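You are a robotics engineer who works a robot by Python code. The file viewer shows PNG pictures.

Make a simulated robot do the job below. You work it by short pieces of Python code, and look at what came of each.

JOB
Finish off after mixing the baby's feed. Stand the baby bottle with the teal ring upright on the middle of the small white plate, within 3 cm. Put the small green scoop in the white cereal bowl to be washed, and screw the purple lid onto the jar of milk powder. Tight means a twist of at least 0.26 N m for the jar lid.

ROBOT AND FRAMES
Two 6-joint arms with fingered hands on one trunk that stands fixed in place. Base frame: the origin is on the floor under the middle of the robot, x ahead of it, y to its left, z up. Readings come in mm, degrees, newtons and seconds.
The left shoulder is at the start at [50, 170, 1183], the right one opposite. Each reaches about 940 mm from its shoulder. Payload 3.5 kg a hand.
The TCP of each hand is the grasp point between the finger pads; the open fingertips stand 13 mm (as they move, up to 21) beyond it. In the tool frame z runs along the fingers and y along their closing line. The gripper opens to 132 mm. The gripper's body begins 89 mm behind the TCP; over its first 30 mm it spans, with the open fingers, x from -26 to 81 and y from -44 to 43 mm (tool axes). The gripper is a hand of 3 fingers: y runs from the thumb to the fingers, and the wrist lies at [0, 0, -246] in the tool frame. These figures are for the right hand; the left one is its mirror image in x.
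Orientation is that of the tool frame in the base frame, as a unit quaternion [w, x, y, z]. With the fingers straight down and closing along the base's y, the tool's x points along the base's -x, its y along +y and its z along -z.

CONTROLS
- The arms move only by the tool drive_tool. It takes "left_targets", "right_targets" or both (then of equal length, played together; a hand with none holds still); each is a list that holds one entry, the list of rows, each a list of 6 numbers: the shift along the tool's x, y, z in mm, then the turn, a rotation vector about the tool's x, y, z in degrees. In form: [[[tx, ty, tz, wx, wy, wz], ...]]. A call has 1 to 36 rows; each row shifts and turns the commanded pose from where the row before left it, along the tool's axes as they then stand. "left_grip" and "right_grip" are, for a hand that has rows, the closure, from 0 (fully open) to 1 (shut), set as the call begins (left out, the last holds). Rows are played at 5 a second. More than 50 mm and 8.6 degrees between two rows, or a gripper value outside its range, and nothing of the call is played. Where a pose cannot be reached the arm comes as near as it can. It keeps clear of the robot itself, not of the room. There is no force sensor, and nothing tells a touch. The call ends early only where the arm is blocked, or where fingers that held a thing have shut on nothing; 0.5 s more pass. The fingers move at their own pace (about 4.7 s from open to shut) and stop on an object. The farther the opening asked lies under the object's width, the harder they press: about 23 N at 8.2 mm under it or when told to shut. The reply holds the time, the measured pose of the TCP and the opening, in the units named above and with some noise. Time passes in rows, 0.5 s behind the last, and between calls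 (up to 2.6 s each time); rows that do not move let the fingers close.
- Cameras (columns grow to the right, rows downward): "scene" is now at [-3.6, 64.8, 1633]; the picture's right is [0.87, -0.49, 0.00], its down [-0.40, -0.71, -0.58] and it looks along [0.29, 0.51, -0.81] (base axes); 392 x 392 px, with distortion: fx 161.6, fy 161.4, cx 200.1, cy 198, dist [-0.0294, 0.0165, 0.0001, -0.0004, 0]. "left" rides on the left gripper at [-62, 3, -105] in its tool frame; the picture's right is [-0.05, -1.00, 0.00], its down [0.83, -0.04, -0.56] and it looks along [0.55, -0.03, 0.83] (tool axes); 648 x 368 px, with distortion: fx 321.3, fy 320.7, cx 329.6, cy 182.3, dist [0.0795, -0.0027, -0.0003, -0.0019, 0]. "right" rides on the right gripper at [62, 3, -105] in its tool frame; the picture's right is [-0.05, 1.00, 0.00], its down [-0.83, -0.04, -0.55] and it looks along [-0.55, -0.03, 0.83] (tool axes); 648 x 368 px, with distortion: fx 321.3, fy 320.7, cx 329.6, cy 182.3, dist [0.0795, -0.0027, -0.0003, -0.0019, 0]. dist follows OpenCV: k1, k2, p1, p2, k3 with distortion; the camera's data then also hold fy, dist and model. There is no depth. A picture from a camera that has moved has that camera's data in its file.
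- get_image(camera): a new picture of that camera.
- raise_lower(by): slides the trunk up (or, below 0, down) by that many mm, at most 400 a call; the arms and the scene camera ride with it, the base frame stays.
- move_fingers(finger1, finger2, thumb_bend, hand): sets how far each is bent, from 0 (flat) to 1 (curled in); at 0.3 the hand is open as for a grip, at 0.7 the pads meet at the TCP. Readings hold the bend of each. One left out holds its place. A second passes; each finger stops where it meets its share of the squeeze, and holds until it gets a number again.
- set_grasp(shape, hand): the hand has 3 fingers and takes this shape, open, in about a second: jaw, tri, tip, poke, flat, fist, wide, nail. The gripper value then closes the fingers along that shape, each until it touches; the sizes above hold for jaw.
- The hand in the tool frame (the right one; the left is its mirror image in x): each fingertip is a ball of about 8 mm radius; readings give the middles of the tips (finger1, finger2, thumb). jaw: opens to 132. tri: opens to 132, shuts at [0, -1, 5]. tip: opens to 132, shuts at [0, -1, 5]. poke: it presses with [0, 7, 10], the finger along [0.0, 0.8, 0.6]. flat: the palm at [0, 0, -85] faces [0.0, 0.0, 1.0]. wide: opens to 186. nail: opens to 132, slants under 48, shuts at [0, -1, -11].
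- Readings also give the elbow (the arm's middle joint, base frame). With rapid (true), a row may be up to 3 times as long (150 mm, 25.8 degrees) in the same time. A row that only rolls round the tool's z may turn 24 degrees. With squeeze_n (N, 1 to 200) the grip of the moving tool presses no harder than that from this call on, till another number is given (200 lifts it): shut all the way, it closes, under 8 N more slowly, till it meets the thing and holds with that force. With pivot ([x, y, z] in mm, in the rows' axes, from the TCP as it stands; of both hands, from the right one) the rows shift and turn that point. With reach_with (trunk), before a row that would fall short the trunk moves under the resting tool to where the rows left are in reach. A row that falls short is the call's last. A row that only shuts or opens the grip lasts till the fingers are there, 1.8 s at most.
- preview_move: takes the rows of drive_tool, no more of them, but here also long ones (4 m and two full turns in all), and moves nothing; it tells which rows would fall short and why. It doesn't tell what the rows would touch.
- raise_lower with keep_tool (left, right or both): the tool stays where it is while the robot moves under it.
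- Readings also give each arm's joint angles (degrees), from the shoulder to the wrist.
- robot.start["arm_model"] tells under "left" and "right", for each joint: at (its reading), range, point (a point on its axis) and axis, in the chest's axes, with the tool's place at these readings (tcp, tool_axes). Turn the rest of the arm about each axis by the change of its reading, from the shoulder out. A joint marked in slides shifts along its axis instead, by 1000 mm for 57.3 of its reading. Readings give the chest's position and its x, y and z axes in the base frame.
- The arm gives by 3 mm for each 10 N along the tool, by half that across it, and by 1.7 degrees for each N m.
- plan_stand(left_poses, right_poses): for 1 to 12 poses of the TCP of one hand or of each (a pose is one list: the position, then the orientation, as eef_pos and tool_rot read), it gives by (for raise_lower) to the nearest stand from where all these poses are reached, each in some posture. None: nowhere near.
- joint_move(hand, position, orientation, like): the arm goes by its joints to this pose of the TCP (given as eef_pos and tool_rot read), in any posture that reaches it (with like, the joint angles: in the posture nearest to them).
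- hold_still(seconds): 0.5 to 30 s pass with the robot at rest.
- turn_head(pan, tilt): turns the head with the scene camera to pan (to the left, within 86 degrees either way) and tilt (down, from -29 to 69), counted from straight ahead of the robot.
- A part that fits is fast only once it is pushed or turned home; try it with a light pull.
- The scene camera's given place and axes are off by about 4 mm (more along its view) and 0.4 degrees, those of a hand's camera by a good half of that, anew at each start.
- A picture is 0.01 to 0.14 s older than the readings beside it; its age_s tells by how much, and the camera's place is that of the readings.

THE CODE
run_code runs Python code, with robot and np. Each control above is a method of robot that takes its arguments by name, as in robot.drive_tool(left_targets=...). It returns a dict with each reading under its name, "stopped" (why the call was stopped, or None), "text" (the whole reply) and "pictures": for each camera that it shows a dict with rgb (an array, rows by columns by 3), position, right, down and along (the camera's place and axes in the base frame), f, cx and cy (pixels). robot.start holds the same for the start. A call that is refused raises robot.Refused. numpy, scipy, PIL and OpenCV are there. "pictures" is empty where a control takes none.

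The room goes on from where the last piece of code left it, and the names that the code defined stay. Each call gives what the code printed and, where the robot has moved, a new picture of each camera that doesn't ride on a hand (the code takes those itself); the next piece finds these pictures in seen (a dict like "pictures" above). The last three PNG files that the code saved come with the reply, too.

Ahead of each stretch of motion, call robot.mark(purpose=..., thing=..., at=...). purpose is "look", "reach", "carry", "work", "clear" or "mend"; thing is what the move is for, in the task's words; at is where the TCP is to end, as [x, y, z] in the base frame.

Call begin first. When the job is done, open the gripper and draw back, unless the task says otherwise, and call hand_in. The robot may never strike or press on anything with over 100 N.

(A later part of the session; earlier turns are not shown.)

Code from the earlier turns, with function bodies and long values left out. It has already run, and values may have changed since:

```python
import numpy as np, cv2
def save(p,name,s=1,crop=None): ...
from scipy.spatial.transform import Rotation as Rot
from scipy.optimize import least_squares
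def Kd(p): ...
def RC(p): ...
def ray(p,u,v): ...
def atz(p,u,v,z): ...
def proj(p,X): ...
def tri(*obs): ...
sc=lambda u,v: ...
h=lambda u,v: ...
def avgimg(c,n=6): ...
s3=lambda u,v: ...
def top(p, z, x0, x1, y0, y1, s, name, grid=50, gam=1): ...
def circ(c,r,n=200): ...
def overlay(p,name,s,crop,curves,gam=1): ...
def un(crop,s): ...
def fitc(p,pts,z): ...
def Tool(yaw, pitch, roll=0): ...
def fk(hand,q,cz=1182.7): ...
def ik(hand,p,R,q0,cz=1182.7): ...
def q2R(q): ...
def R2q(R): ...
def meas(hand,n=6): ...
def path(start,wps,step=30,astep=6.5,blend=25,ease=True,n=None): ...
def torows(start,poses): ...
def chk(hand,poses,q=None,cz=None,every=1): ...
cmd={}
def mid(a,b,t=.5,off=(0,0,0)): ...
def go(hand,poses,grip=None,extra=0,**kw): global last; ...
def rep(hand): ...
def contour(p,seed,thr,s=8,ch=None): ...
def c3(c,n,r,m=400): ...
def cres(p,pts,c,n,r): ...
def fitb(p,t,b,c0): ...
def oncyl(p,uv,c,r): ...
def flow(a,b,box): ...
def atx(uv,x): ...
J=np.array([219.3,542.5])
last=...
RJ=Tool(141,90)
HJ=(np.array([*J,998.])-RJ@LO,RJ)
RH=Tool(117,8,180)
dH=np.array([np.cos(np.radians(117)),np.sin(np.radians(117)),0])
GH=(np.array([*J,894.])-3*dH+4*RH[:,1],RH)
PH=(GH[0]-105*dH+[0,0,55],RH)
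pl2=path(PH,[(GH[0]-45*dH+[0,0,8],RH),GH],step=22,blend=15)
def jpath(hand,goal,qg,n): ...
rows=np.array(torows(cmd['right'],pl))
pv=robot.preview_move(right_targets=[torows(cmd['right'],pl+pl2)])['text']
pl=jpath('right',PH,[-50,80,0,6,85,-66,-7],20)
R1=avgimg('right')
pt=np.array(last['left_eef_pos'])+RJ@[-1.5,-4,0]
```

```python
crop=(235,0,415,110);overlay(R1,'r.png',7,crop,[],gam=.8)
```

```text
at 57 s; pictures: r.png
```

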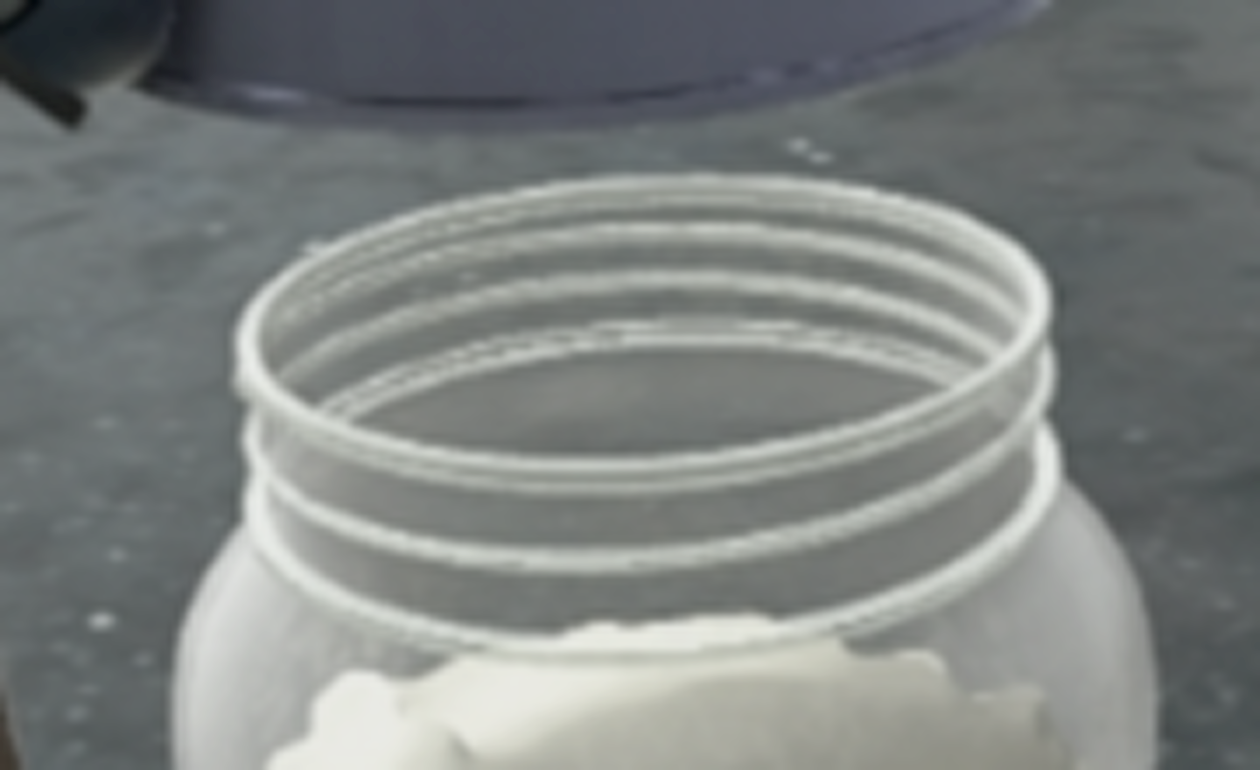

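```python
f=un(crop,7)
rr=[f(*q) for q in [(247,350),(275,295),(360,243),(480,203),(600,185),(720,181),(850,194),(960,222),(1020,258),(1038,300),(1010,352),(930,403),(800,445),(680,463),(560,467),(440,456),(340,428),(270,388)]]
ll=[f(*q) for q in [(150,97),(260,120),(380,131),(520,133),(660,124),(800,101),(920,67),(1020,24)]]
for z in [957,959,961]:print(z,fitc(R1,rr,z))
for z in [981,983,985,987]:print(z,fitc(R1,ll,z))
print(pt)
print('spot check',atz(R1,*h(890,218),859))
```

```text
957 (array([217.1, 553.2,  35.6]), 0.3)
959 (array([220. , 547.9,  34.6]), 0.29)
961 (array([222.8, 542.6,  33.6]), 0.28)
981 (array([209.7, 556.3,  41.6]), 0.22)
983 (array([214.3, 548.2,  39.9]), 0.21)
985 (array([218.8, 540. ,  38.1]), 0.2)
987 (array([223.4, 531.9,  36.3]), 0.19)
[216.1 543.2 997.1]
spot check [282.5 679.2 859. ]
at 57 s; pictures: none, as the robot has not moved
```

```python
GH=(np.array([222.3,543.3,893.])-3*dH+5*RH[:,1],RH)
pl2=path(cmd['right'],[(GH[0]-45*dH+[0,0,8],RH),GH],step=22,blend=15)
r=go('right',pl2)
R2=avgimg('right',4);L20=avgimg('left',4)
r=go('right',[],grip=1,extra=1,squeeze_n=20);rep('left')
R3=avgimg('right');L21=avgimg('left')
overlay(R2,'r0.png',1.5,None,[circ([222.3,543.3,866],46.5)]);overlay(R3,'r.png',1.5,None,[circ([222.3,543.3,866],46.5)])
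overlay(L21,'l.png',2,None,[circ([*J,920],46.5),circ([*J,880],46.5)])
```

```text
right t 58.8 stopped None pos [229.1 542.3 896.1] err [ 1.  -0.6  3.1] rot err [0.22, -0.03, 0.02] w 128.7 bend [0.31, 0.31, 0.31] tips [[12.4, 72.2, 5.3], [-11.8, 72.0, 4.6], [-0.2, -72.5, 3.8]] q [-59.5, 76.2, 0.0, 9.7, 89.8, -56.5, -11.6] chest [0.2, 1.2, 1070.3]
right t 61.4 stopped None pos [228.8 542.1 896.2] err [ 0.7 -0.8  3.2] rot err [0.19, -0.11, -0.15] w 80.4 bend [0.47, 0.47, 0.43] tips [[12.3, 45.8, 5.5], [-12.1, 46.4, 5.4], [0.6, -56.7, 4.1]] q [-59.6, 76.2, 0.0, 9.7, 89.8, -56.5, -11.6] chest [0.2, 1.2, 1070.3]
left t 61.4 stopped None pos [214.5 538.7 997. ] err [-2.2 -0.5 -1. ] rot err [0.04, 0.11, -0.01] w 67.1 bend [0.51, 0.52, 0.48] tips [[-12.1, 38.9, 5.7], [11.3, 38.9, 5.1], [-0.2, -46.2, 3.4]] q [65.6, 113.3, 0.0, 1.1, -0.2, -113.3, 165.3] chest [0.2, 1.2, 1070.3]
at 64 s; pictures: scene, r0.png, r.png, l.png
```

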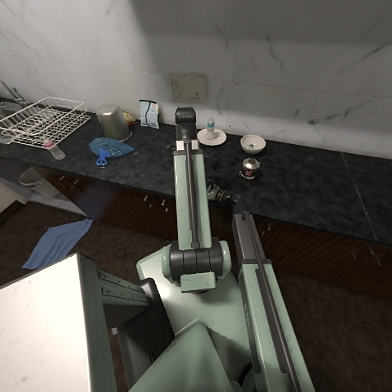

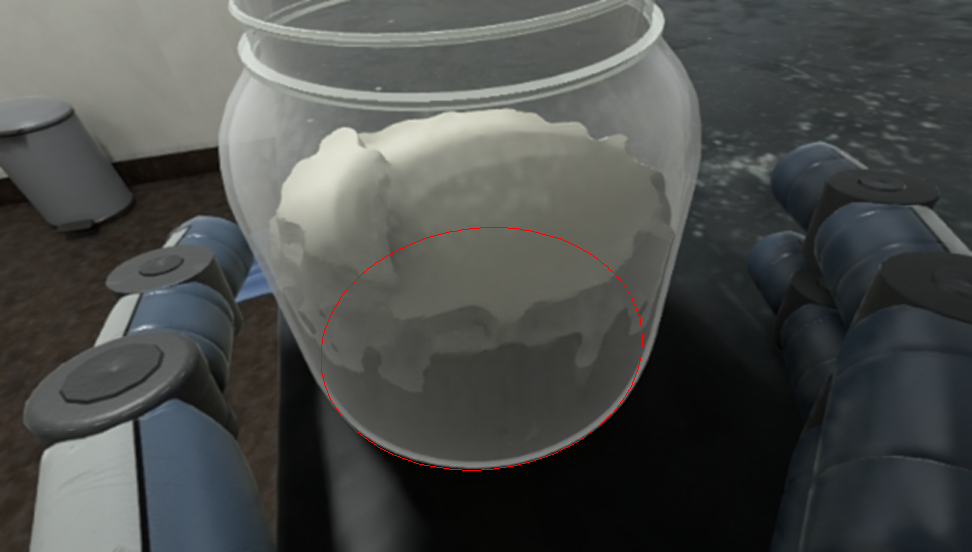

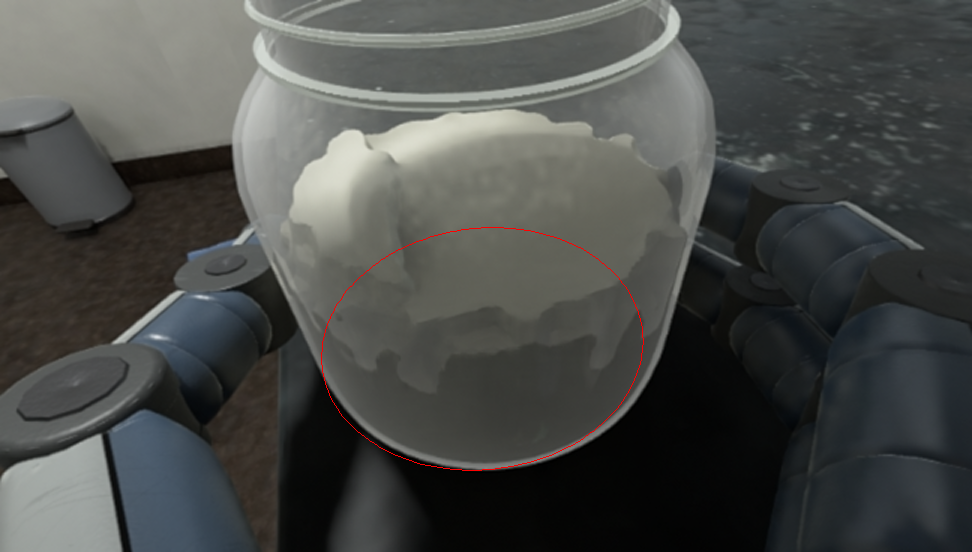

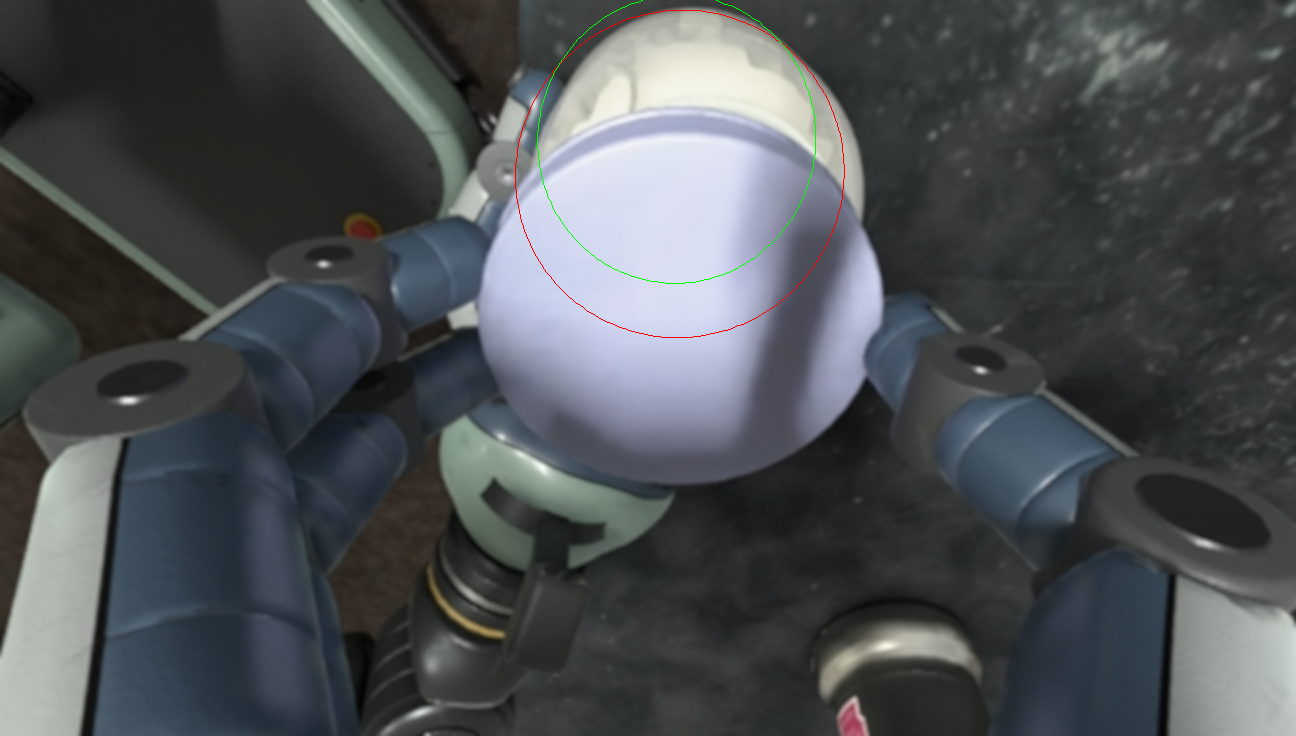

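```python
bd1=[f(*q) for q in [(255,510),(290,570),(380,620),(500,650),(620,657),(750,645),(880,612),(990,550),(1045,480)]]
for z in [941,943,945]:print('bead R1',z,fitc(R1,bd1,z))
g=un((0,0),1.5)
bd2=[g(*q) for q in [(244,50),(265,74),(320,93),(400,102),(480,98),(560,81),(625,55),(657,22)]]
bd3=[g(*q) for q in [(260,50),(280,74),(335,93),(415,102),(495,98),(575,81),(640,55),(673,22)]]
for z in [943,945]:print('bead R2/R3',z,fitc(R2,bd2,z),fitc(R3,bd3,z))
# silhouette -> profile in R1
def rz(p,uv,c):
    o,d=ray(p,*uv);t=((c-o[:2])@d[:2])/(d[:2]@d[:2]);X=o+t*d;return round(float(np.linalg.norm(X[:2]-c)),1),round(float(X[2]),1)
print([rz(R1,h(*q),np.array([222.5,543.2])) for q in [(530,163),(522,185),(520,210),(525,250),(535,300),(545,345),(790,158),(799,185),(801,215),(797,260),(792,310)]])
prof=[(866,45),(875,47),(890,47),(905,47),(915,47),(922,46),(930,43),(936,39)]
cj=contour(L21,h(690,60),135)
cj=np.array([q for q in cj if q[1]<100 and q[0]>285 ])[::15]
def sres(p,pts,c,dr):
    return np.array([min(np.linalg.norm(atz(p,*q,z)[:2]-c)-r-dr for z,r in prof) for q in pts])
for free in (0,1):
    s=least_squares(lambda x:sres(L21,cj,x[:2],x[2]*free),[222,544,0],loss='soft_l1',f_scale=.3);print('jar by left cam',s.x,np.std(s.fun))
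lt=[h(*q) for q in [(479,305),(495,235),(550,175),(620,141),(690,132),(760,148),(830,195),(872,255),(882,305),(845,405),(780,462),(680,485),(580,465),(510,405)]]
print('lid by left cam',[fitc(L21,lt,z) for z in (999,1000.2,1001.5)],L21['position'])
overlay(L21,'l.png',4,(220,0,460,260),[circ([*s.x[:2],z],r+s.x[2]) for z,r in prof[1:6]])
```

```text
bead R1 941 (array([216. , 554.9,  37.5]), 0.32)
bead R1 943 (array([218.3, 550.5,  36.7]), 0.32)
bead R1 945 (array([220.6, 546.1,  35.8]), 0.31)
bead R2/R3 943 (array([214.9, 555.9,  41.4]), 0.35) (array([217.2, 557.1,  41.5]), 0.42)
bead R2/R3 945 (array([219.1, 549.1,  38.5]), 0.32) (array([221.2, 550.3,  38.6]), 0.39)
[(40.4, 943.1), (44.2, 936.8), (46.5, 928.8), (47.7, 914.3), (48.1, 893.6), (48.1, 872.5), (42.4, 940.2), (46.0, 931.8), (47.7, 921.6), (48.1, 904.4), (48.3, 882.8)]
jar by left cam [225.  542.6   0. ] 5.187490106718327
jar by left cam [220.  546.2  -5.6] 4.586700791722235
lid by left cam [(array([217.7, 541.1,  36.9]), 0.31), (array([217.1, 541.5,  36.5]), 0.31), (array([216.5, 542. ,  36. ]), 0.31)] [ 165.3  575.1 1101.4]
at 64 s; pictures: l.png
```

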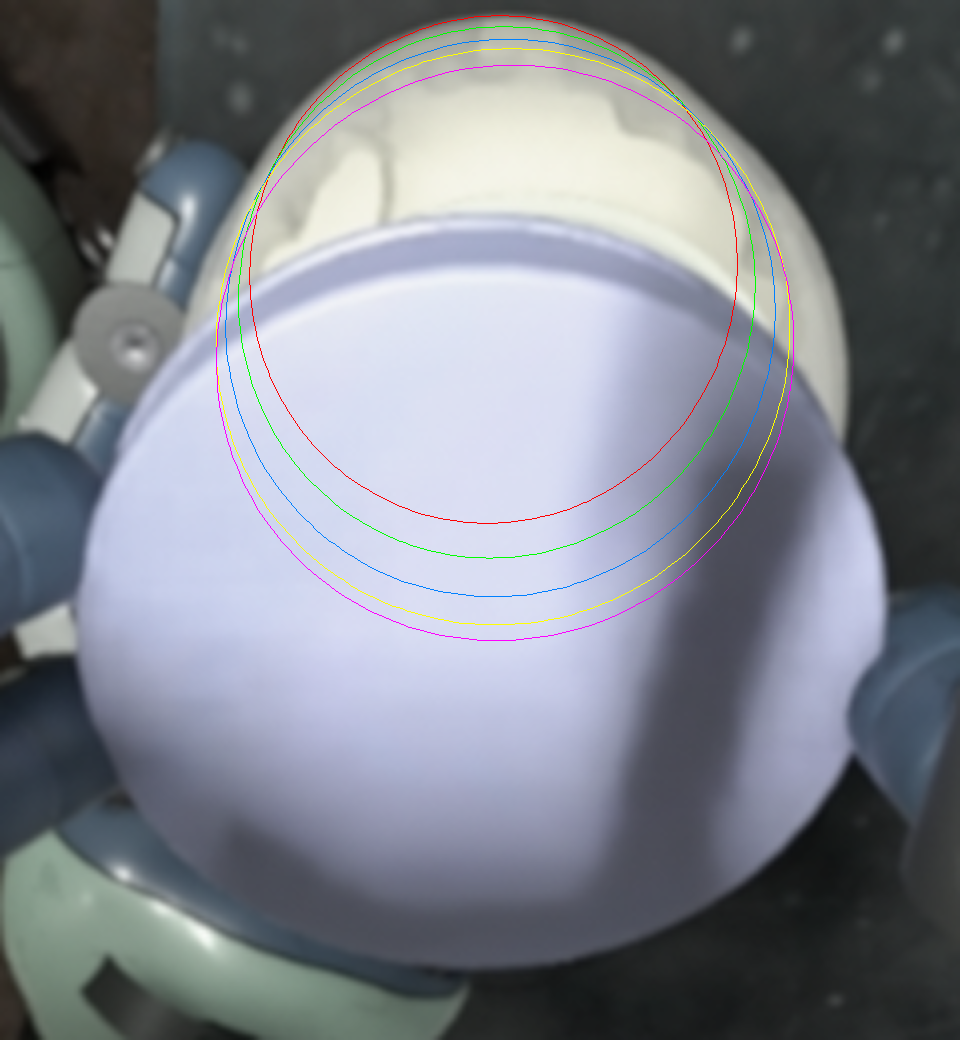

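```python
k=un((220,0),4)
cj=[k(*q) for q in [(190,310),(212,240),(255,170),(310,100),(380,42),(450,17),(510,13),(580,28),(650,65),(720,122),(790,205),(835,295),(850,385)]]
pr=np.array([(864,46),(870,48),(900,48),(912,47.8),(920,47.5),(928,46.3),(935,44),(941,40.4)]);prof=[(z,np.interp(z,*pr.T)) for z in np.arange(864,941,3.)]
for free in (0,1):
    s=least_squares(lambda x:sres(L21,cj,x[:2],x[2]*free),[222,544,0]);print('jar by left cam',s.x,s.fun)
overlay(L21,'l.png',4,(220,0,460,260),[circ([*s.x[:2],z],r+s.x[2]) for z,r in prof[2::5]]+[circ([*s.x[:2],944.5],36)])
```

```text
jar by left cam [226.1 543.    0. ] [ 0.2  0.6 -0.  -0.5  0.3  0.4  0.2 -0.3 -0.7 -0.2 -0.   0.6  0.6]
jar by left cam [226.8 542.4   0.7] [-0.2  0.4 -0.2 -0.5  0.4  0.5  0.3 -0.2 -0.7 -0.2 -0.1  0.3  0.2]
at 64 s; pictures: l.png
```

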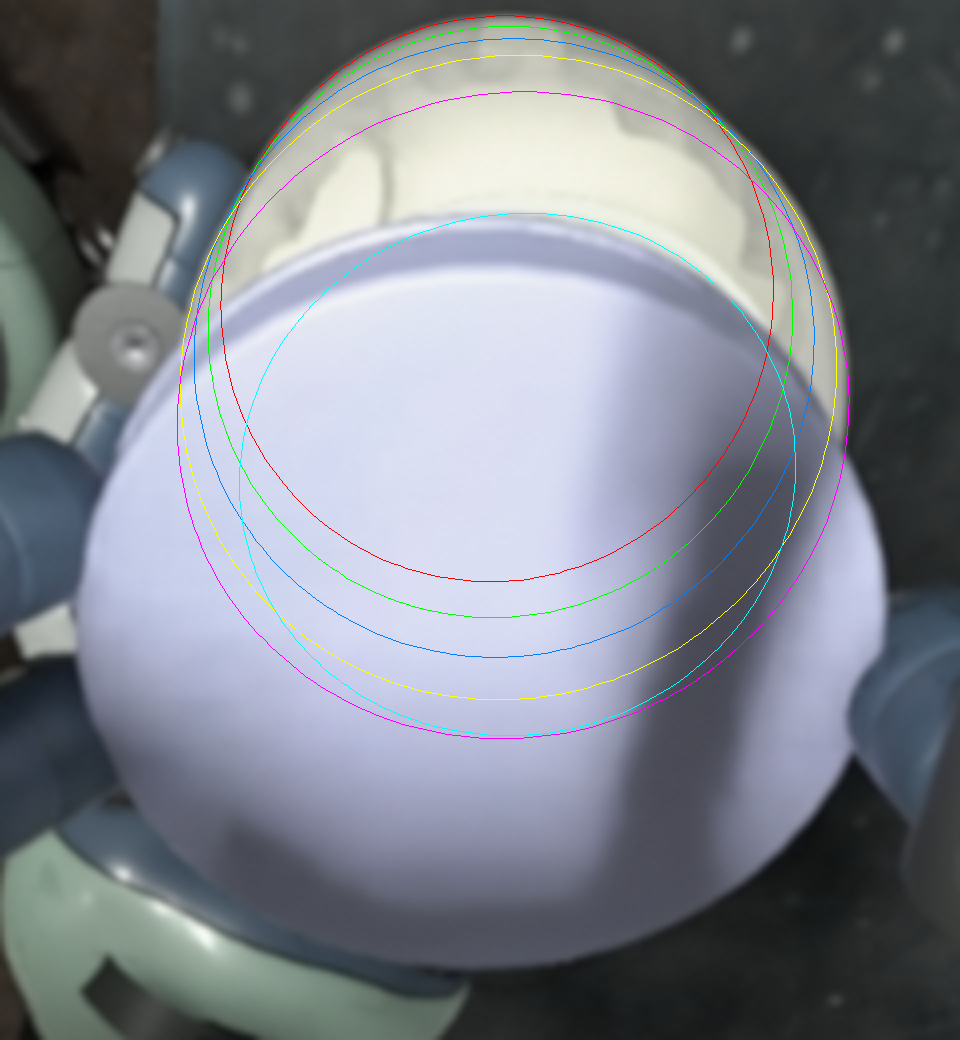

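```python
robot.mark(purpose='carry',thing='purple lid',at=[223,542,961])
A1=(np.array([HJ[0][0]+6.8,HJ[0][1]+3.2,978.]),RJ)
r=go('left',path(cmd['left'],[A1],step=12))
L22=avgimg('left');R4=avgimg('right',3)
zt=L22['position'][2]-101.2;lc=fitc(L22,lt,zt)[0];print(lc,zt,flow(L21,L22,(270,60,410,90)))
overlay(L22,'l.png',5,(220,0,460,160),[circ([*lc[:2],944.5],36),circ([*lc[:2],925],47),circ([*lc[:2],872],48)],gam=2.5);save(R4,'r.png',2)
```

```text
left t 66.6 stopped None pos [221.2 541.6 977.9] err [-2.3 -0.8 -0.1] rot err [0.04, 0.11, -0.01] w 67.1 bend [0.51, 0.52, 0.48] tips [[-12.1, 38.9, 5.7], [11.3, 38.9, 5.1], [-0.2, -46.2, 3.4]] q [64.9, 110.6, 0.0, 1.0, -0.2, -110.7, 166.0] chest [0.2, 1.2, 1070.3]
[224.9 544.7  36.5] 980.0 (-0.15, 0.25, 0.94)
at 69 s; pictures: scene, l.png, r.png
```

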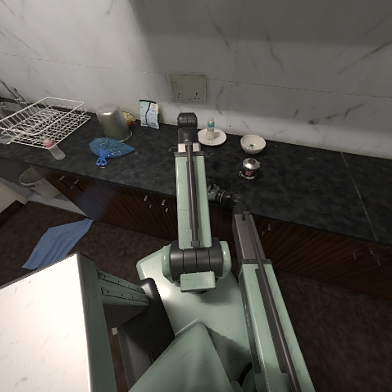

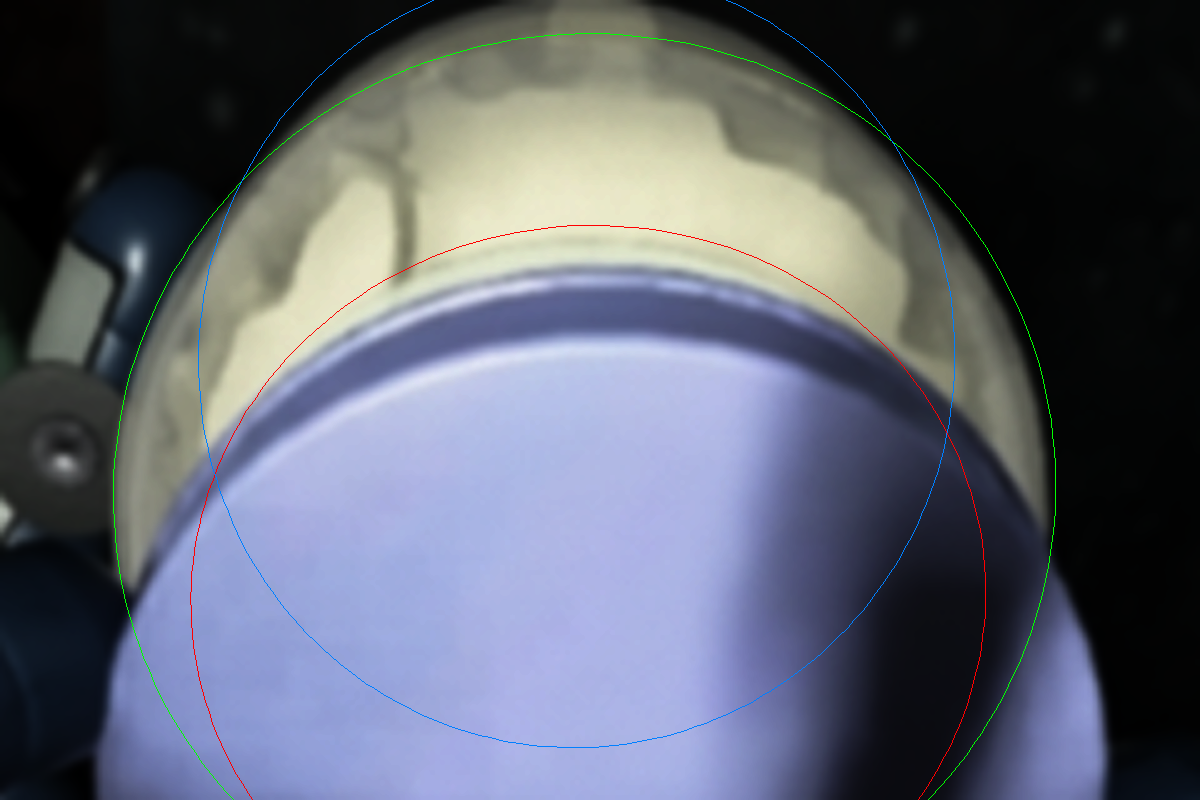

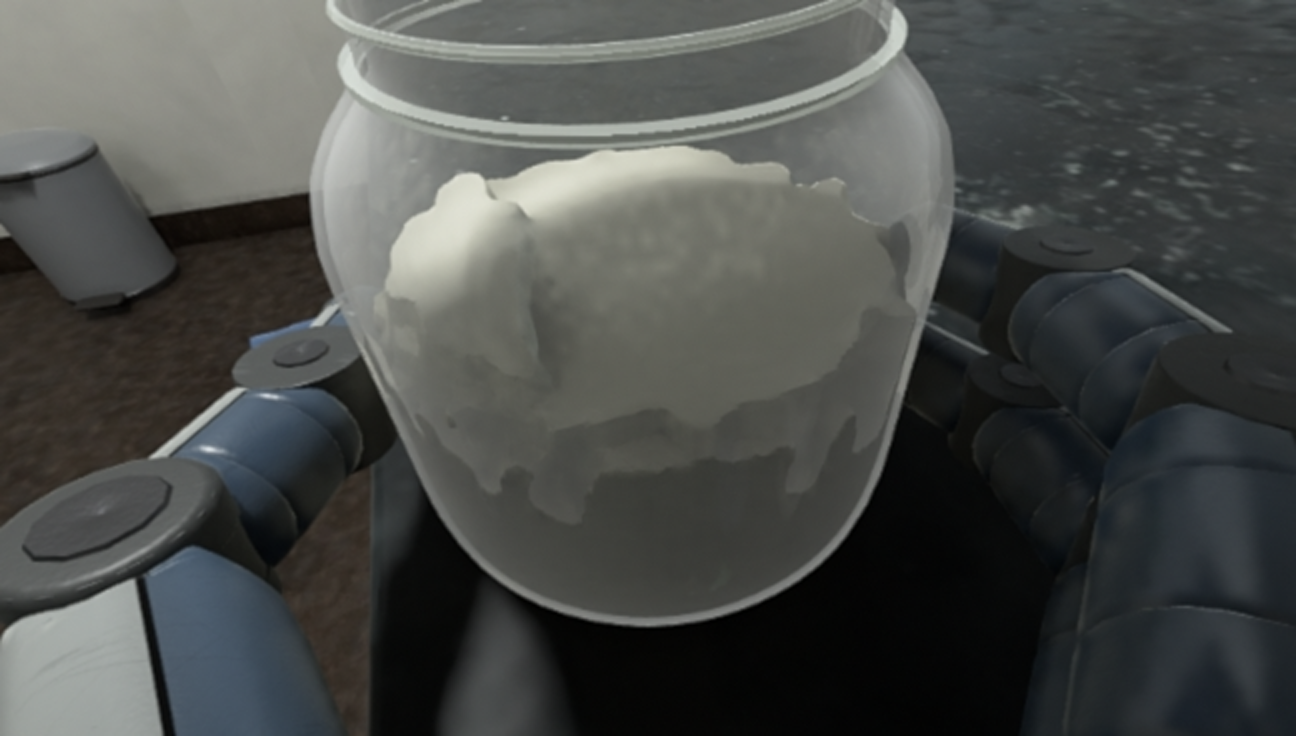

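```python
A2=(A1[0]+[.4,-.3,-14],RJ)
r=go('left',path(cmd['left'],[A2],step=6));rep('right')
L23=avgimg('left');R5=avgimg('right')
print(flow(L22,L23,(270,58,410,90)),flow(L22,L23,(290,215,400,245)),flow(R4,R5,(200,80,440,280)),L23['position'])
save(L23,'l.png',2);save(R5,'r.png',3,(110,0,530,160))
```

```text
left t 73.0 stopped None pos [222.2 541.5 966.4] err [-1.7 -0.6  2.4] rot err [0.04, 0.11, -0.01] w 67.1 bend [0.51, 0.51, 0.48] tips [[-12.1, 38.9, 5.7], [11.3, 38.9, 5.1], [-0.2, -46.2, 3.4]] q [64.8, 109.1, 0.0, 0.7, -0.2, -109.1, 166.1] chest [0.1, 1.1, 1070.4]
right t 73.0 stopped None pos [229.3 542.3 896.2] err [ 1.2 -0.6  3.2] rot err [0.11, -0.06, -0.09] w 80.4 bend [0.47, 0.47, 0.44] tips [[12.3, 45.8, 5.5], [-12.1, 46.4, 5.4], [0.6, -56.7, 4.1]] q [-59.5, 76.2, 0.0, 9.7, 89.8, -56.5, -11.6] chest [0.1, 1.1, 1070.4]
(-0.45, 0.05, 0.95) (-1.35, 0.45, 0.86) (1.35, -0.25, 0.96) [ 174.   579.5 1068.5]
at 76 s; pictures: scene, l.png, r.png
```

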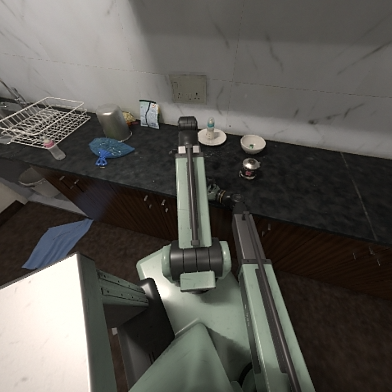

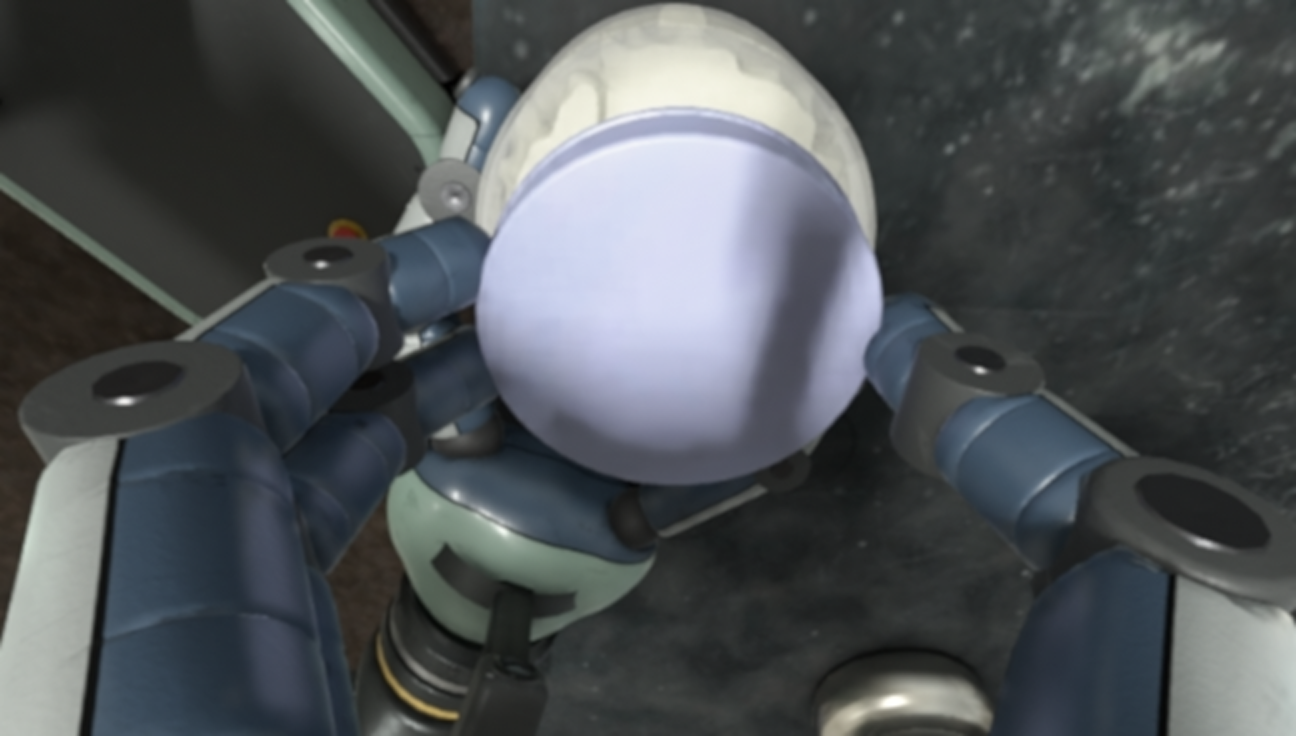

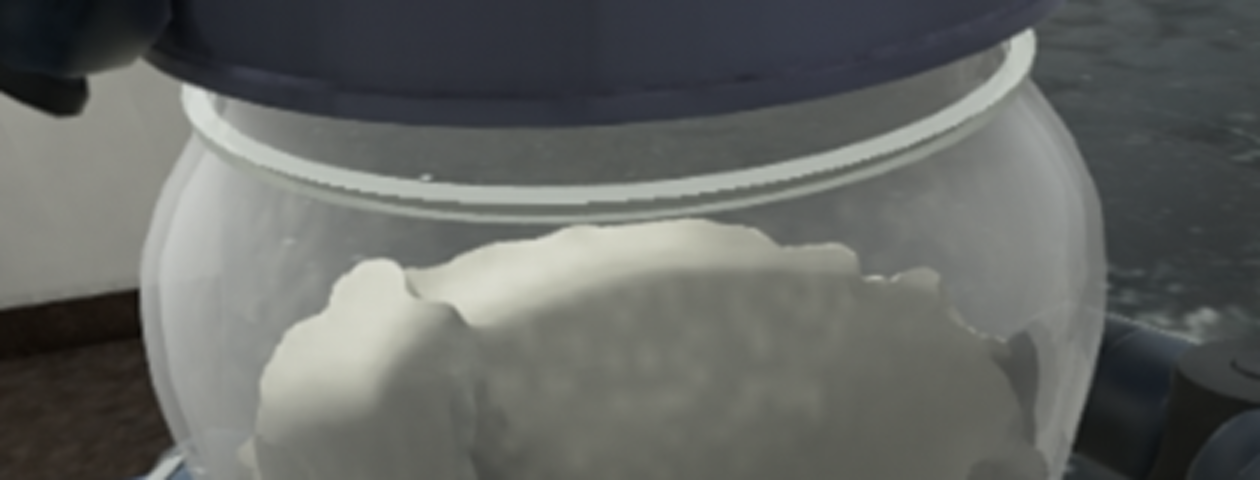

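```python
def edge(p,us=(230,270,310,350,390)):
    g=cv2.GaussianBlur(p['rgb'].astype(np.float32),(0,0),.8);c=g[...,1]-g[...,2]*.8;out=[]
    for u in us:
        col=c[:70,u-4:u+5].mean(1);bg=(g[:70,u-4:u+5,2]-g[:70,u-4:u+5,1]).mean(1)
        th=np.median(bg[2:12])*.4;i=np.argmax(bg[5:]<th)+5;out.append(i-1+(bg[i-1]-th)/(bg[i-1]-bg[i]))
    return np.array(out)
print(edge(R5))
A3=(A2[0]+[0,0,-3],RJ)
r=go('left',[(A2[0]+[0,0,-1.5],RJ),A3]);rep('right')
L24=avgimg('left');R6=avgimg('right');print(edge(R6))
print(flow(L23,L24,(270,58,410,90)),flow(L23,L24,(290,215,400,245)),flow(R5,R6,(200,80,440,280)),L24['position'])
save(R6,'r.png',3,(110,0,530,160))
```

```text
[39.6 41.6 41.2 37.4 30.7]
left t 79.5 stopped None pos [222.5 541.6 964.4] err [-1.4 -0.5  3.4] rot err [0.18, 0.18, -0.01] w 66.9 bend [0.51, 0.52, 0.48] tips [[-12.1, 38.9, 5.7], [11.4, 37.9, 5.6], [-0.2, -46.2, 3.4]] q [64.8, 109.0, 0.0, 0.7, -0.2, -108.9, 166.1] chest [-0.0, 0.8, 1070.4]
right t 79.5 stopped None pos [229.3 542.2 896.2] err [ 1.2 -0.7  3.2] rot err [0.3, -0.07, -0.04] w 80.4 bend [0.47, 0.47, 0.44] tips [[11.5, 46.9, 5.1], [-12.1, 46.4, 5.4], [-0.2, -55.6, 3.9]] q [-59.6, 76.2, 0.0, 9.7, 89.8, -56.5, -11.7] chest [-0.0, 0.8, 1070.4]
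[40.2 42.2 41.8 38.3 31.6]
(0.45, 0.05, 1.0) (0.45, 0.95, 0.99) (0.45, -0.05, 1.0) [ 173.7  578.1 1068.3]
at 83 s; pictures: scene, r.png
```

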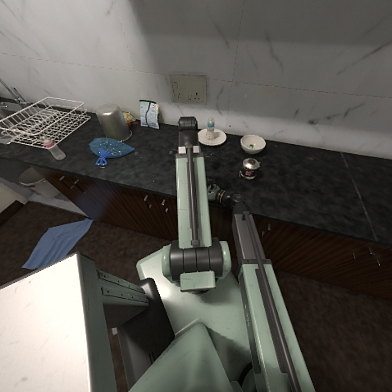

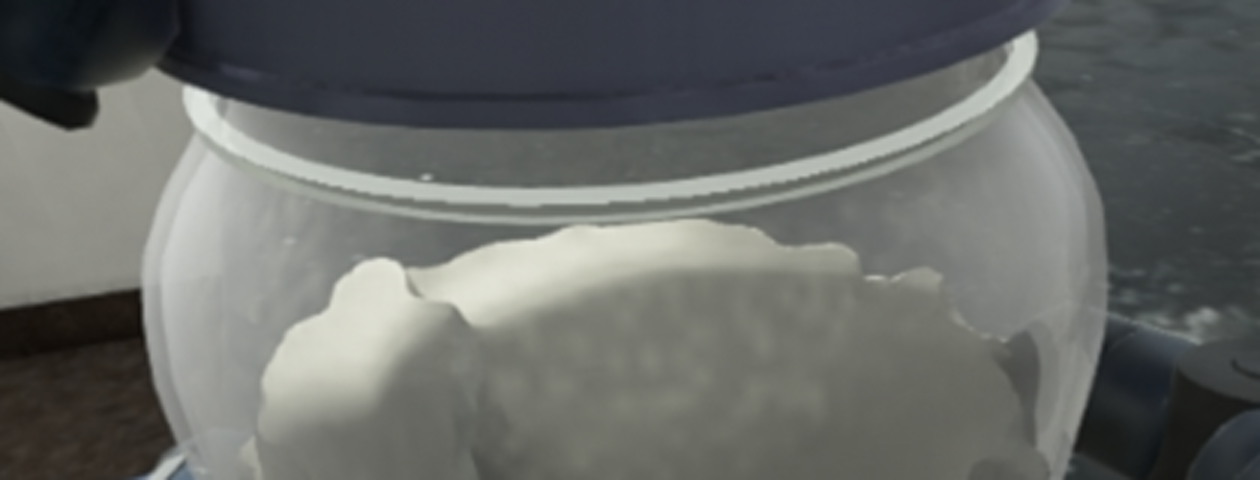

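```python
PV=np.array([-.5,-3.2,0])
def turn(angs,dz):
    p,R=cmd['left'];c=p+R@PV;out=[];tot=np.cumsum(angs)
    for a in tot:
        R2_=R@Rot.from_euler('z',a,degrees=True).as_matrix();out.append((c-R2_@PV+[0,0,-dz*a/tot[-1]],R2_))
    return out
print(np.linalg.norm(R6['position'][:2]-[224.5,544.4]),R6['position'])
pl=turn([6,12]+[16]*14+[8],2.5)
pv=robot.preview_move(left_targets=[torows(cmd['left'],pl)])['text'];print(pv)
if 'every row' in pv:
    robot.mark(purpose='work',thing='purple lid',at=[225,545,960])
    r=go('left',pl);rep('right')
    L25=avgimg('left');R7=avgimg('right');print(edge(R7),flow(R6,R7,(200,80,440,280)))
    save(L25,'l.png',2);save(R7,'r.png',2)
```

```text
100.09085872346185 [275.2 458.1 971.9]
every row is in reach
left fingertips at the last pose, as now bent (base frame): [[261.0, 520.0, 952.0], [268.0, 543.0, 952.0], [185.0, 558.0, 953.0]]
left t 89.5 stopped None pos [227.  543.3 961.1] err [-1.7 -1.1  2.6] rot err [0.07, -0.09, 0.45] w 66.6 bend [0.52, 0.52, 0.48] tips [[-12.0, 38.5, 4.9], [11.4, 37.9, 5.6], [-0.7, -47.2, 4.2]] q [64.4, 108.5, 0.0, 0.9, -0.1, -108.4, -83.0] chest [0.1, 0.8, 1070.3]
right t 89.5 stopped None pos [229.3 542.3 896.2] err [ 1.2 -0.6  3.2] rot err [0.35, -0.03, -0.45] w 80.5 bend [0.47, 0.47, 0.44] tips [[11.5, 46.9, 5.1], [-12.1, 46.4, 5.4], [-0.2, -55.6, 3.9]] q [-59.6, 76.2, 0.0, 9.7, 89.9, -56.2, -11.7] chest [0.1, 0.8, 1070.3]
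[54.5 58.  57.5 53.7 46.3] (0.05, -0.25, 0.85)
at 93 s; pictures: scene, l.png, r.png
```

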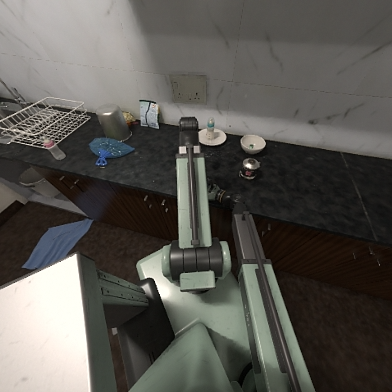

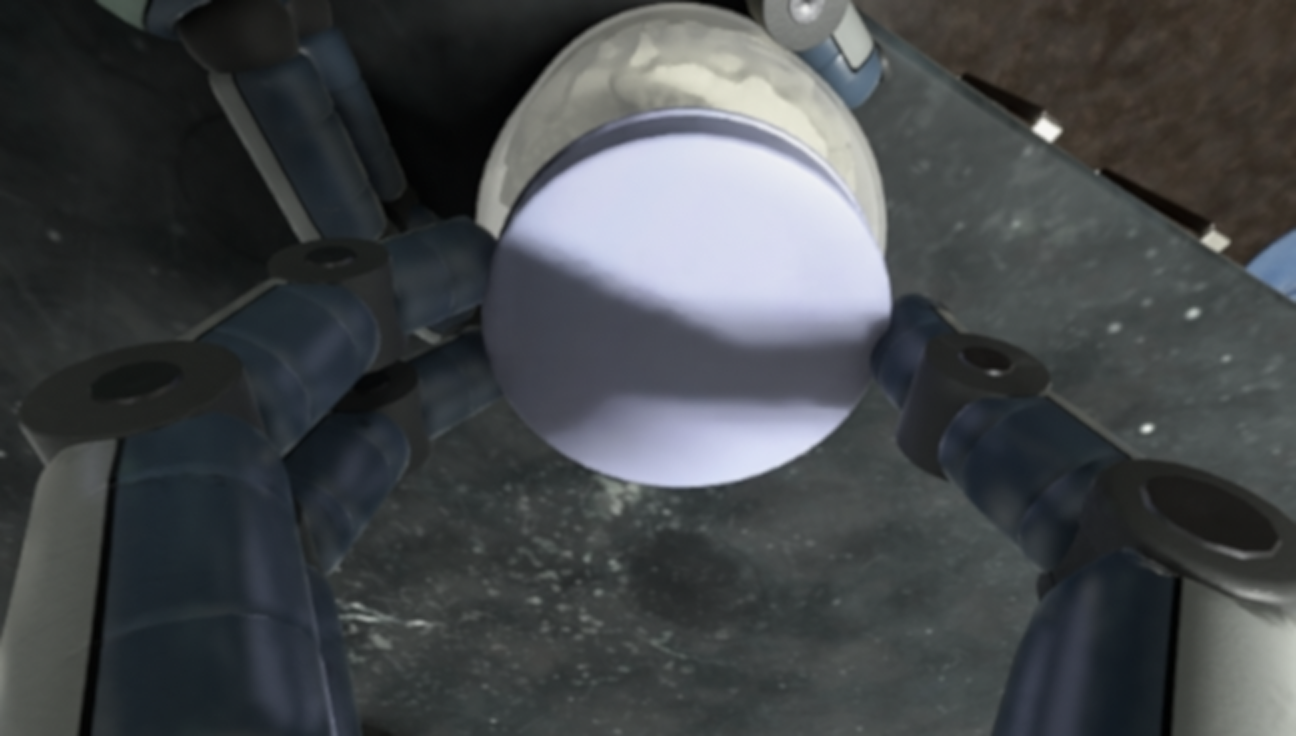

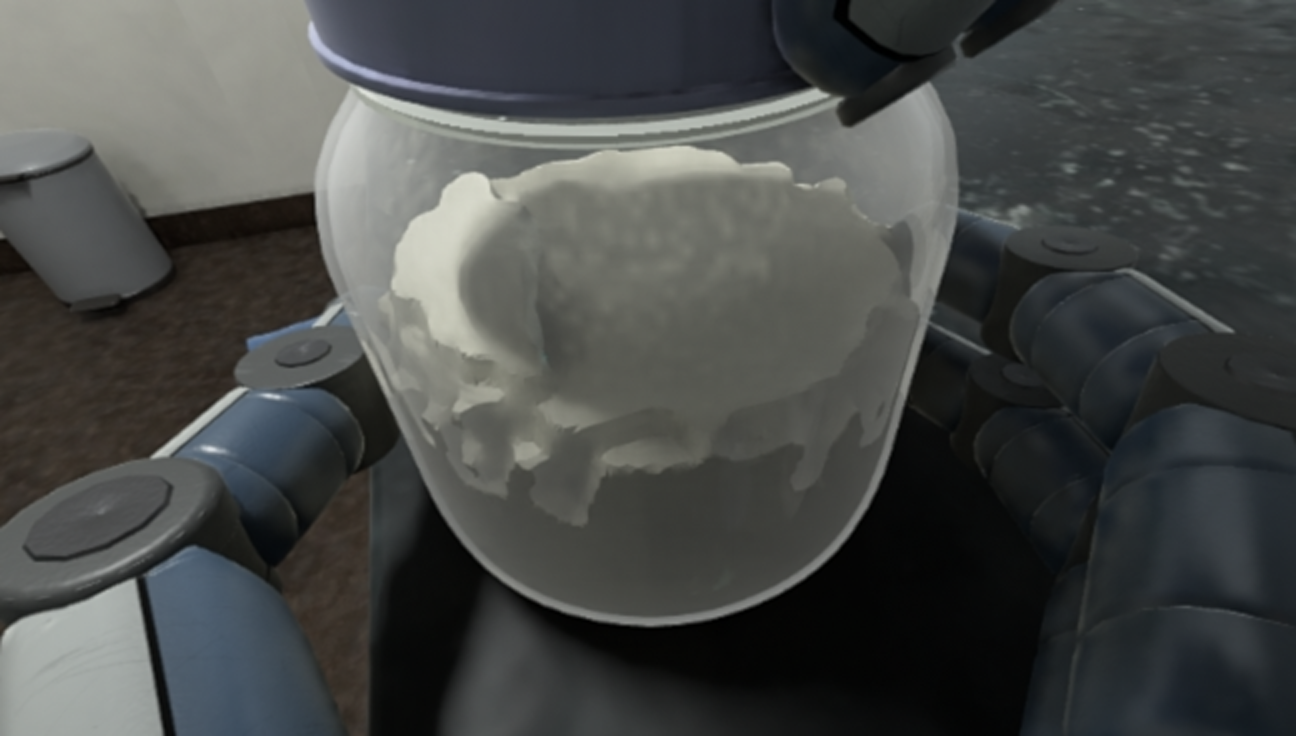

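```python
def bgyaw(a,b):
    out=[]
    for box in [(22,55,100,165)]:
        du,dv,v=flow(a,b,box);u0,v0=(box[0]+box[2])/2,(box[1]+box[3])/2
        d0=ray(a,u0,v0)[1];d1=ray(a,u0+du,v0+dv)[1]
        out.append((round(float(np.degrees(np.arctan2(d0[1],d0[0])-np.arctan2(d1[1],d1[0]))),2),du,dv,v))
    return out
for x in (R2,R4,R5,R6,R7):print(bgyaw(R3,x))
r=go('left',turn([6,7,7,5],.2));rep('right')
L26=avgimg('left');R8=avgimg('right');print(edge(R8,(230,270,310)),flow(R7,R8,(200,80,440,280)),bgyaw(R3,R8))
save(L26,'l.png',2);save(R8,'r.png',2)
```

```text
[(0.05, 0.45, -0.15, 1.0)]
[(-0.03, -0.25, 0.15, 1.0)]
[(-0.06, -0.45, 0.25, 1.0)]
[(-0.05, -0.45, 0.15, 1.0)]
[(-0.25, -2.25, 0.55, 1.0)]
left t 96.7 stopped None pos [226.8 542.3 960.4] err [-1.3 -0.8  2.1] rot err [-0.0, -0.0, 1.13] w 66.6 bend [0.52, 0.52, 0.48] tips [[-12.0, 38.5, 4.9], [11.4, 37.9, 5.6], [-0.7, -47.2, 4.2]] q [64.5, 108.5, 0.0, 0.8, 0.1, -108.4, -107.3] chest [-0.0, 0.9, 1070.3]
right t 96.7 stopped None pos [229.2 542.6 896.2] err [ 1.1 -0.3  3.2] rot err [0.3, -0.03, -1.1] w 80.1 bend [0.47, 0.47, 0.44] tips [[11.5, 46.9, 5.1], [-12.1, 46.4, 5.4], [-0.2, -55.6, 3.9]] q [-59.8, 76.1, 0.0, 9.6, 90.1, -55.4, -11.7] chest [-0.0, 0.9, 1070.3]
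[55.  59.1 15. ] (-0.25, -0.25, 0.9) [(-0.94, -8.25, 2.35, 0.97)]
at 100 s; pictures: scene, l.png, r.png
```

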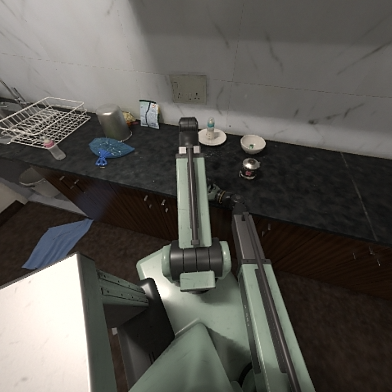

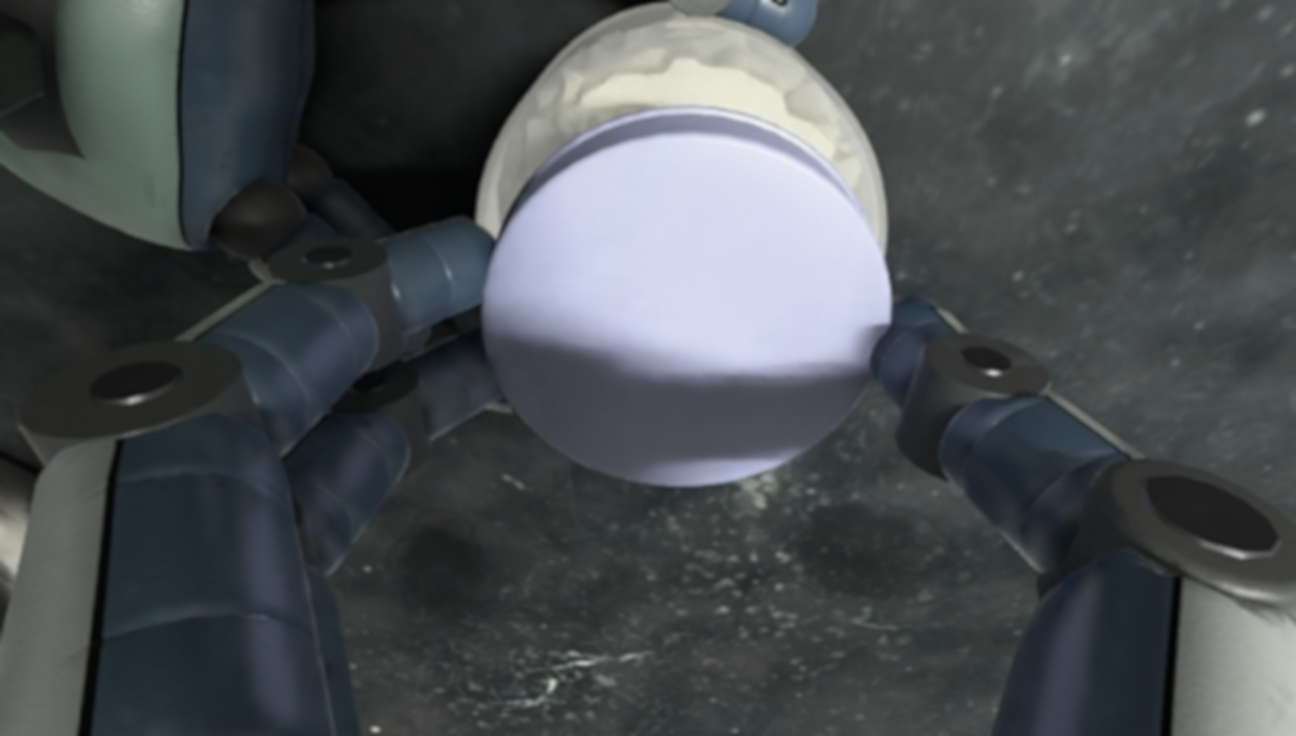

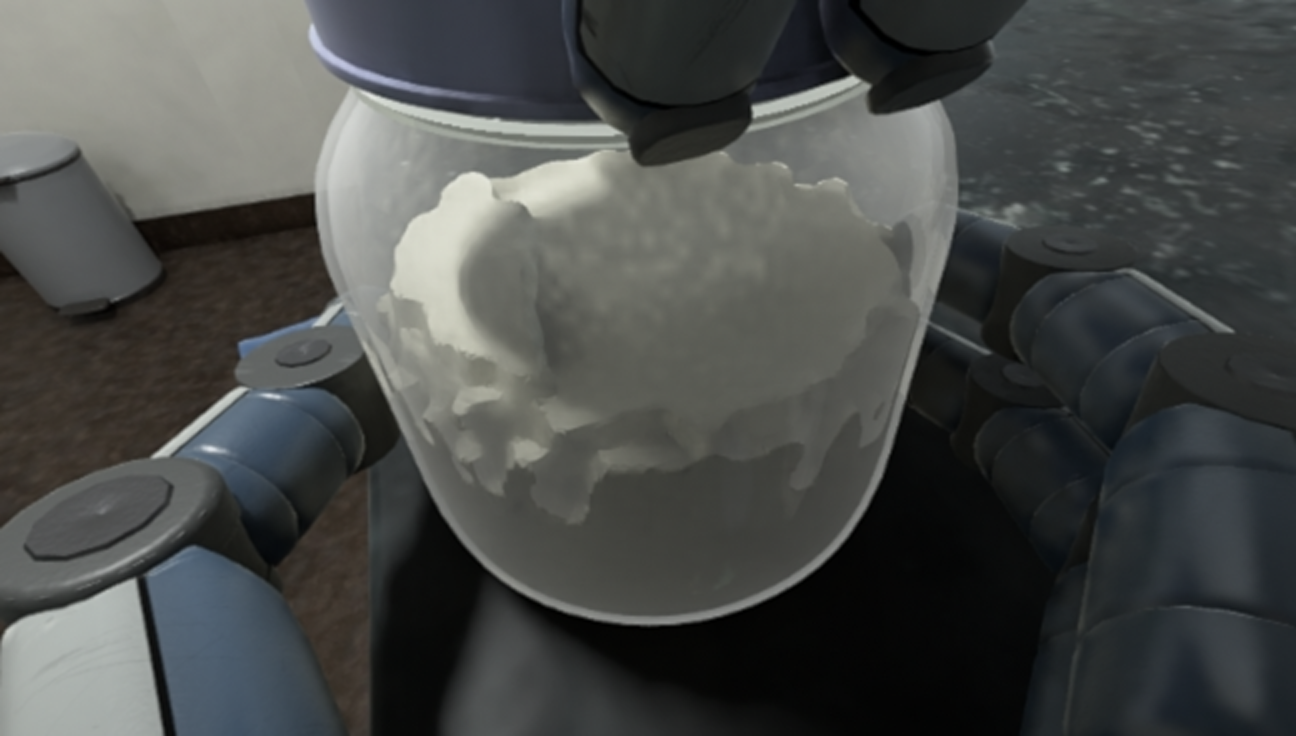

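```python
pL,RLf=cmd['left'];pR,RRt=cmd['right']
EL=(np.array([290,615,1045.]),RLf);ER=(pR-150*dH+[0,0,55],RRt)
a=path(cmd['left'],[(pL+[2,3,38],RLf),EL],n=9,blend=12);b=path(cmd['right'],[(pR-70*dH+[0,0,10],RRt),ER],n=9,blend=15)
ra,rb=torows(cmd['left'],a),torows(cmd['right'],b)
pv=robot.preview_move(left_targets=[ra],right_targets=[rb])['text'];print(pv)
if 'every row' in pv:
    robot.mark(purpose='clear',thing='purple lid and jar of milk powder',at=EL[0].tolist())
    last=robot.drive_tool(left_targets=[[[0]*6]],right_targets=[[[0]*6]],left_grip=.25,right_grip=.08);rep('left');rep('right')
    if last['left_gripper_width']>90 and last['right_gripper_width']>112:
        last=robot.drive_tool(left_targets=[ra],right_targets=[rb],left_grip=0,right_grip=0);cmd['left']=a[-1];cmd['right']=b[-1];rep('left');rep('right')
    R9=avgimg('right');S9=avgimg('scene');L27=avgimg('left')
    save(R9,'r.png',2);save(S9,'s.png',9,(165,105,285,215));save(L27,'l.png',2)
```

```text
every row is in reach
left fingertips at the last pose, as now bent (base frame): [[309.0, 579.0, 1039.0], [325.0, 596.0, 1039.0], [256.0, 647.0, 1040.0]]
right fingertips at the last pose, as now bent (base frame): [[336.0, 436.0, 961.0], [336.0, 432.0, 938.0], [245.0, 387.0, 950.0]]
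left t 104.0 stopped None pos [228.2 542.9 958.2] err [ 0.1 -0.2 -0.1] rot err [-0.06, -0.15, 0.01] w 98.9 bend [0.4, 0.4, 0.4] tips [[-11.9, 57.0, 5.2], [11.7, 58.0, 6.3], [-0.7, -59.0, 3.5]] q [64.5, 108.1, 0.0, 0.8, 0.1, -108.0, -108.5] chest [0.2, 1.2, 1070.3]
right t 104.0 stopped None pos [229.4 542.5 896.6] err [ 1.3 -0.4  3.6] rot err [0.3, -0.09, -0.26] w 121.6 bend [0.33, 0.33, 0.33] tips [[11.3, 68.4, 4.4], [-11.9, 69.0, 4.7], [-0.5, -69.3, 3.9]] q [-59.6, 76.2, 0.0, 9.7, 89.8, -56.5, -11.6] chest [0.2, 1.2, 1070.3]
left t 106.4 stopped None pos [ 289.2  615.6 1042.9] err [-0.8  0.6 -2.1] rot err [-0.11, -0.04, 0.01] w 132.0 bend [0.3, 0.3, 0.27] tips [[-11.8, 73.8, 6.1], [12.2, 73.9, 5.9], [1.2, -75.4, 5.2]] q [61.7, 113.6, 0.0, 7.5, 0.1, -113.5, -105.6] chest [0.4, 1.1, 1070.3]
right t 106.4 stopped None pos [298.1 408.3 950.2] err [ 1.9 -0.9  2.2] rot err [0.3, -0.09, -0.26] w 132.1 bend [0.3, 0.3, 0.3] tips [[12.1, 73.7, 4.9], [-12.2, 74.4, 5.1], [-0.3, -75.1, 3.9]] q [-45.1, 80.3, 0.0, 5.4, 85.1, -70.8, -7.7] chest [0.4, 1.1, 1070.3]
at 106 s; pictures: scene, r.png, s.png, l.png
```

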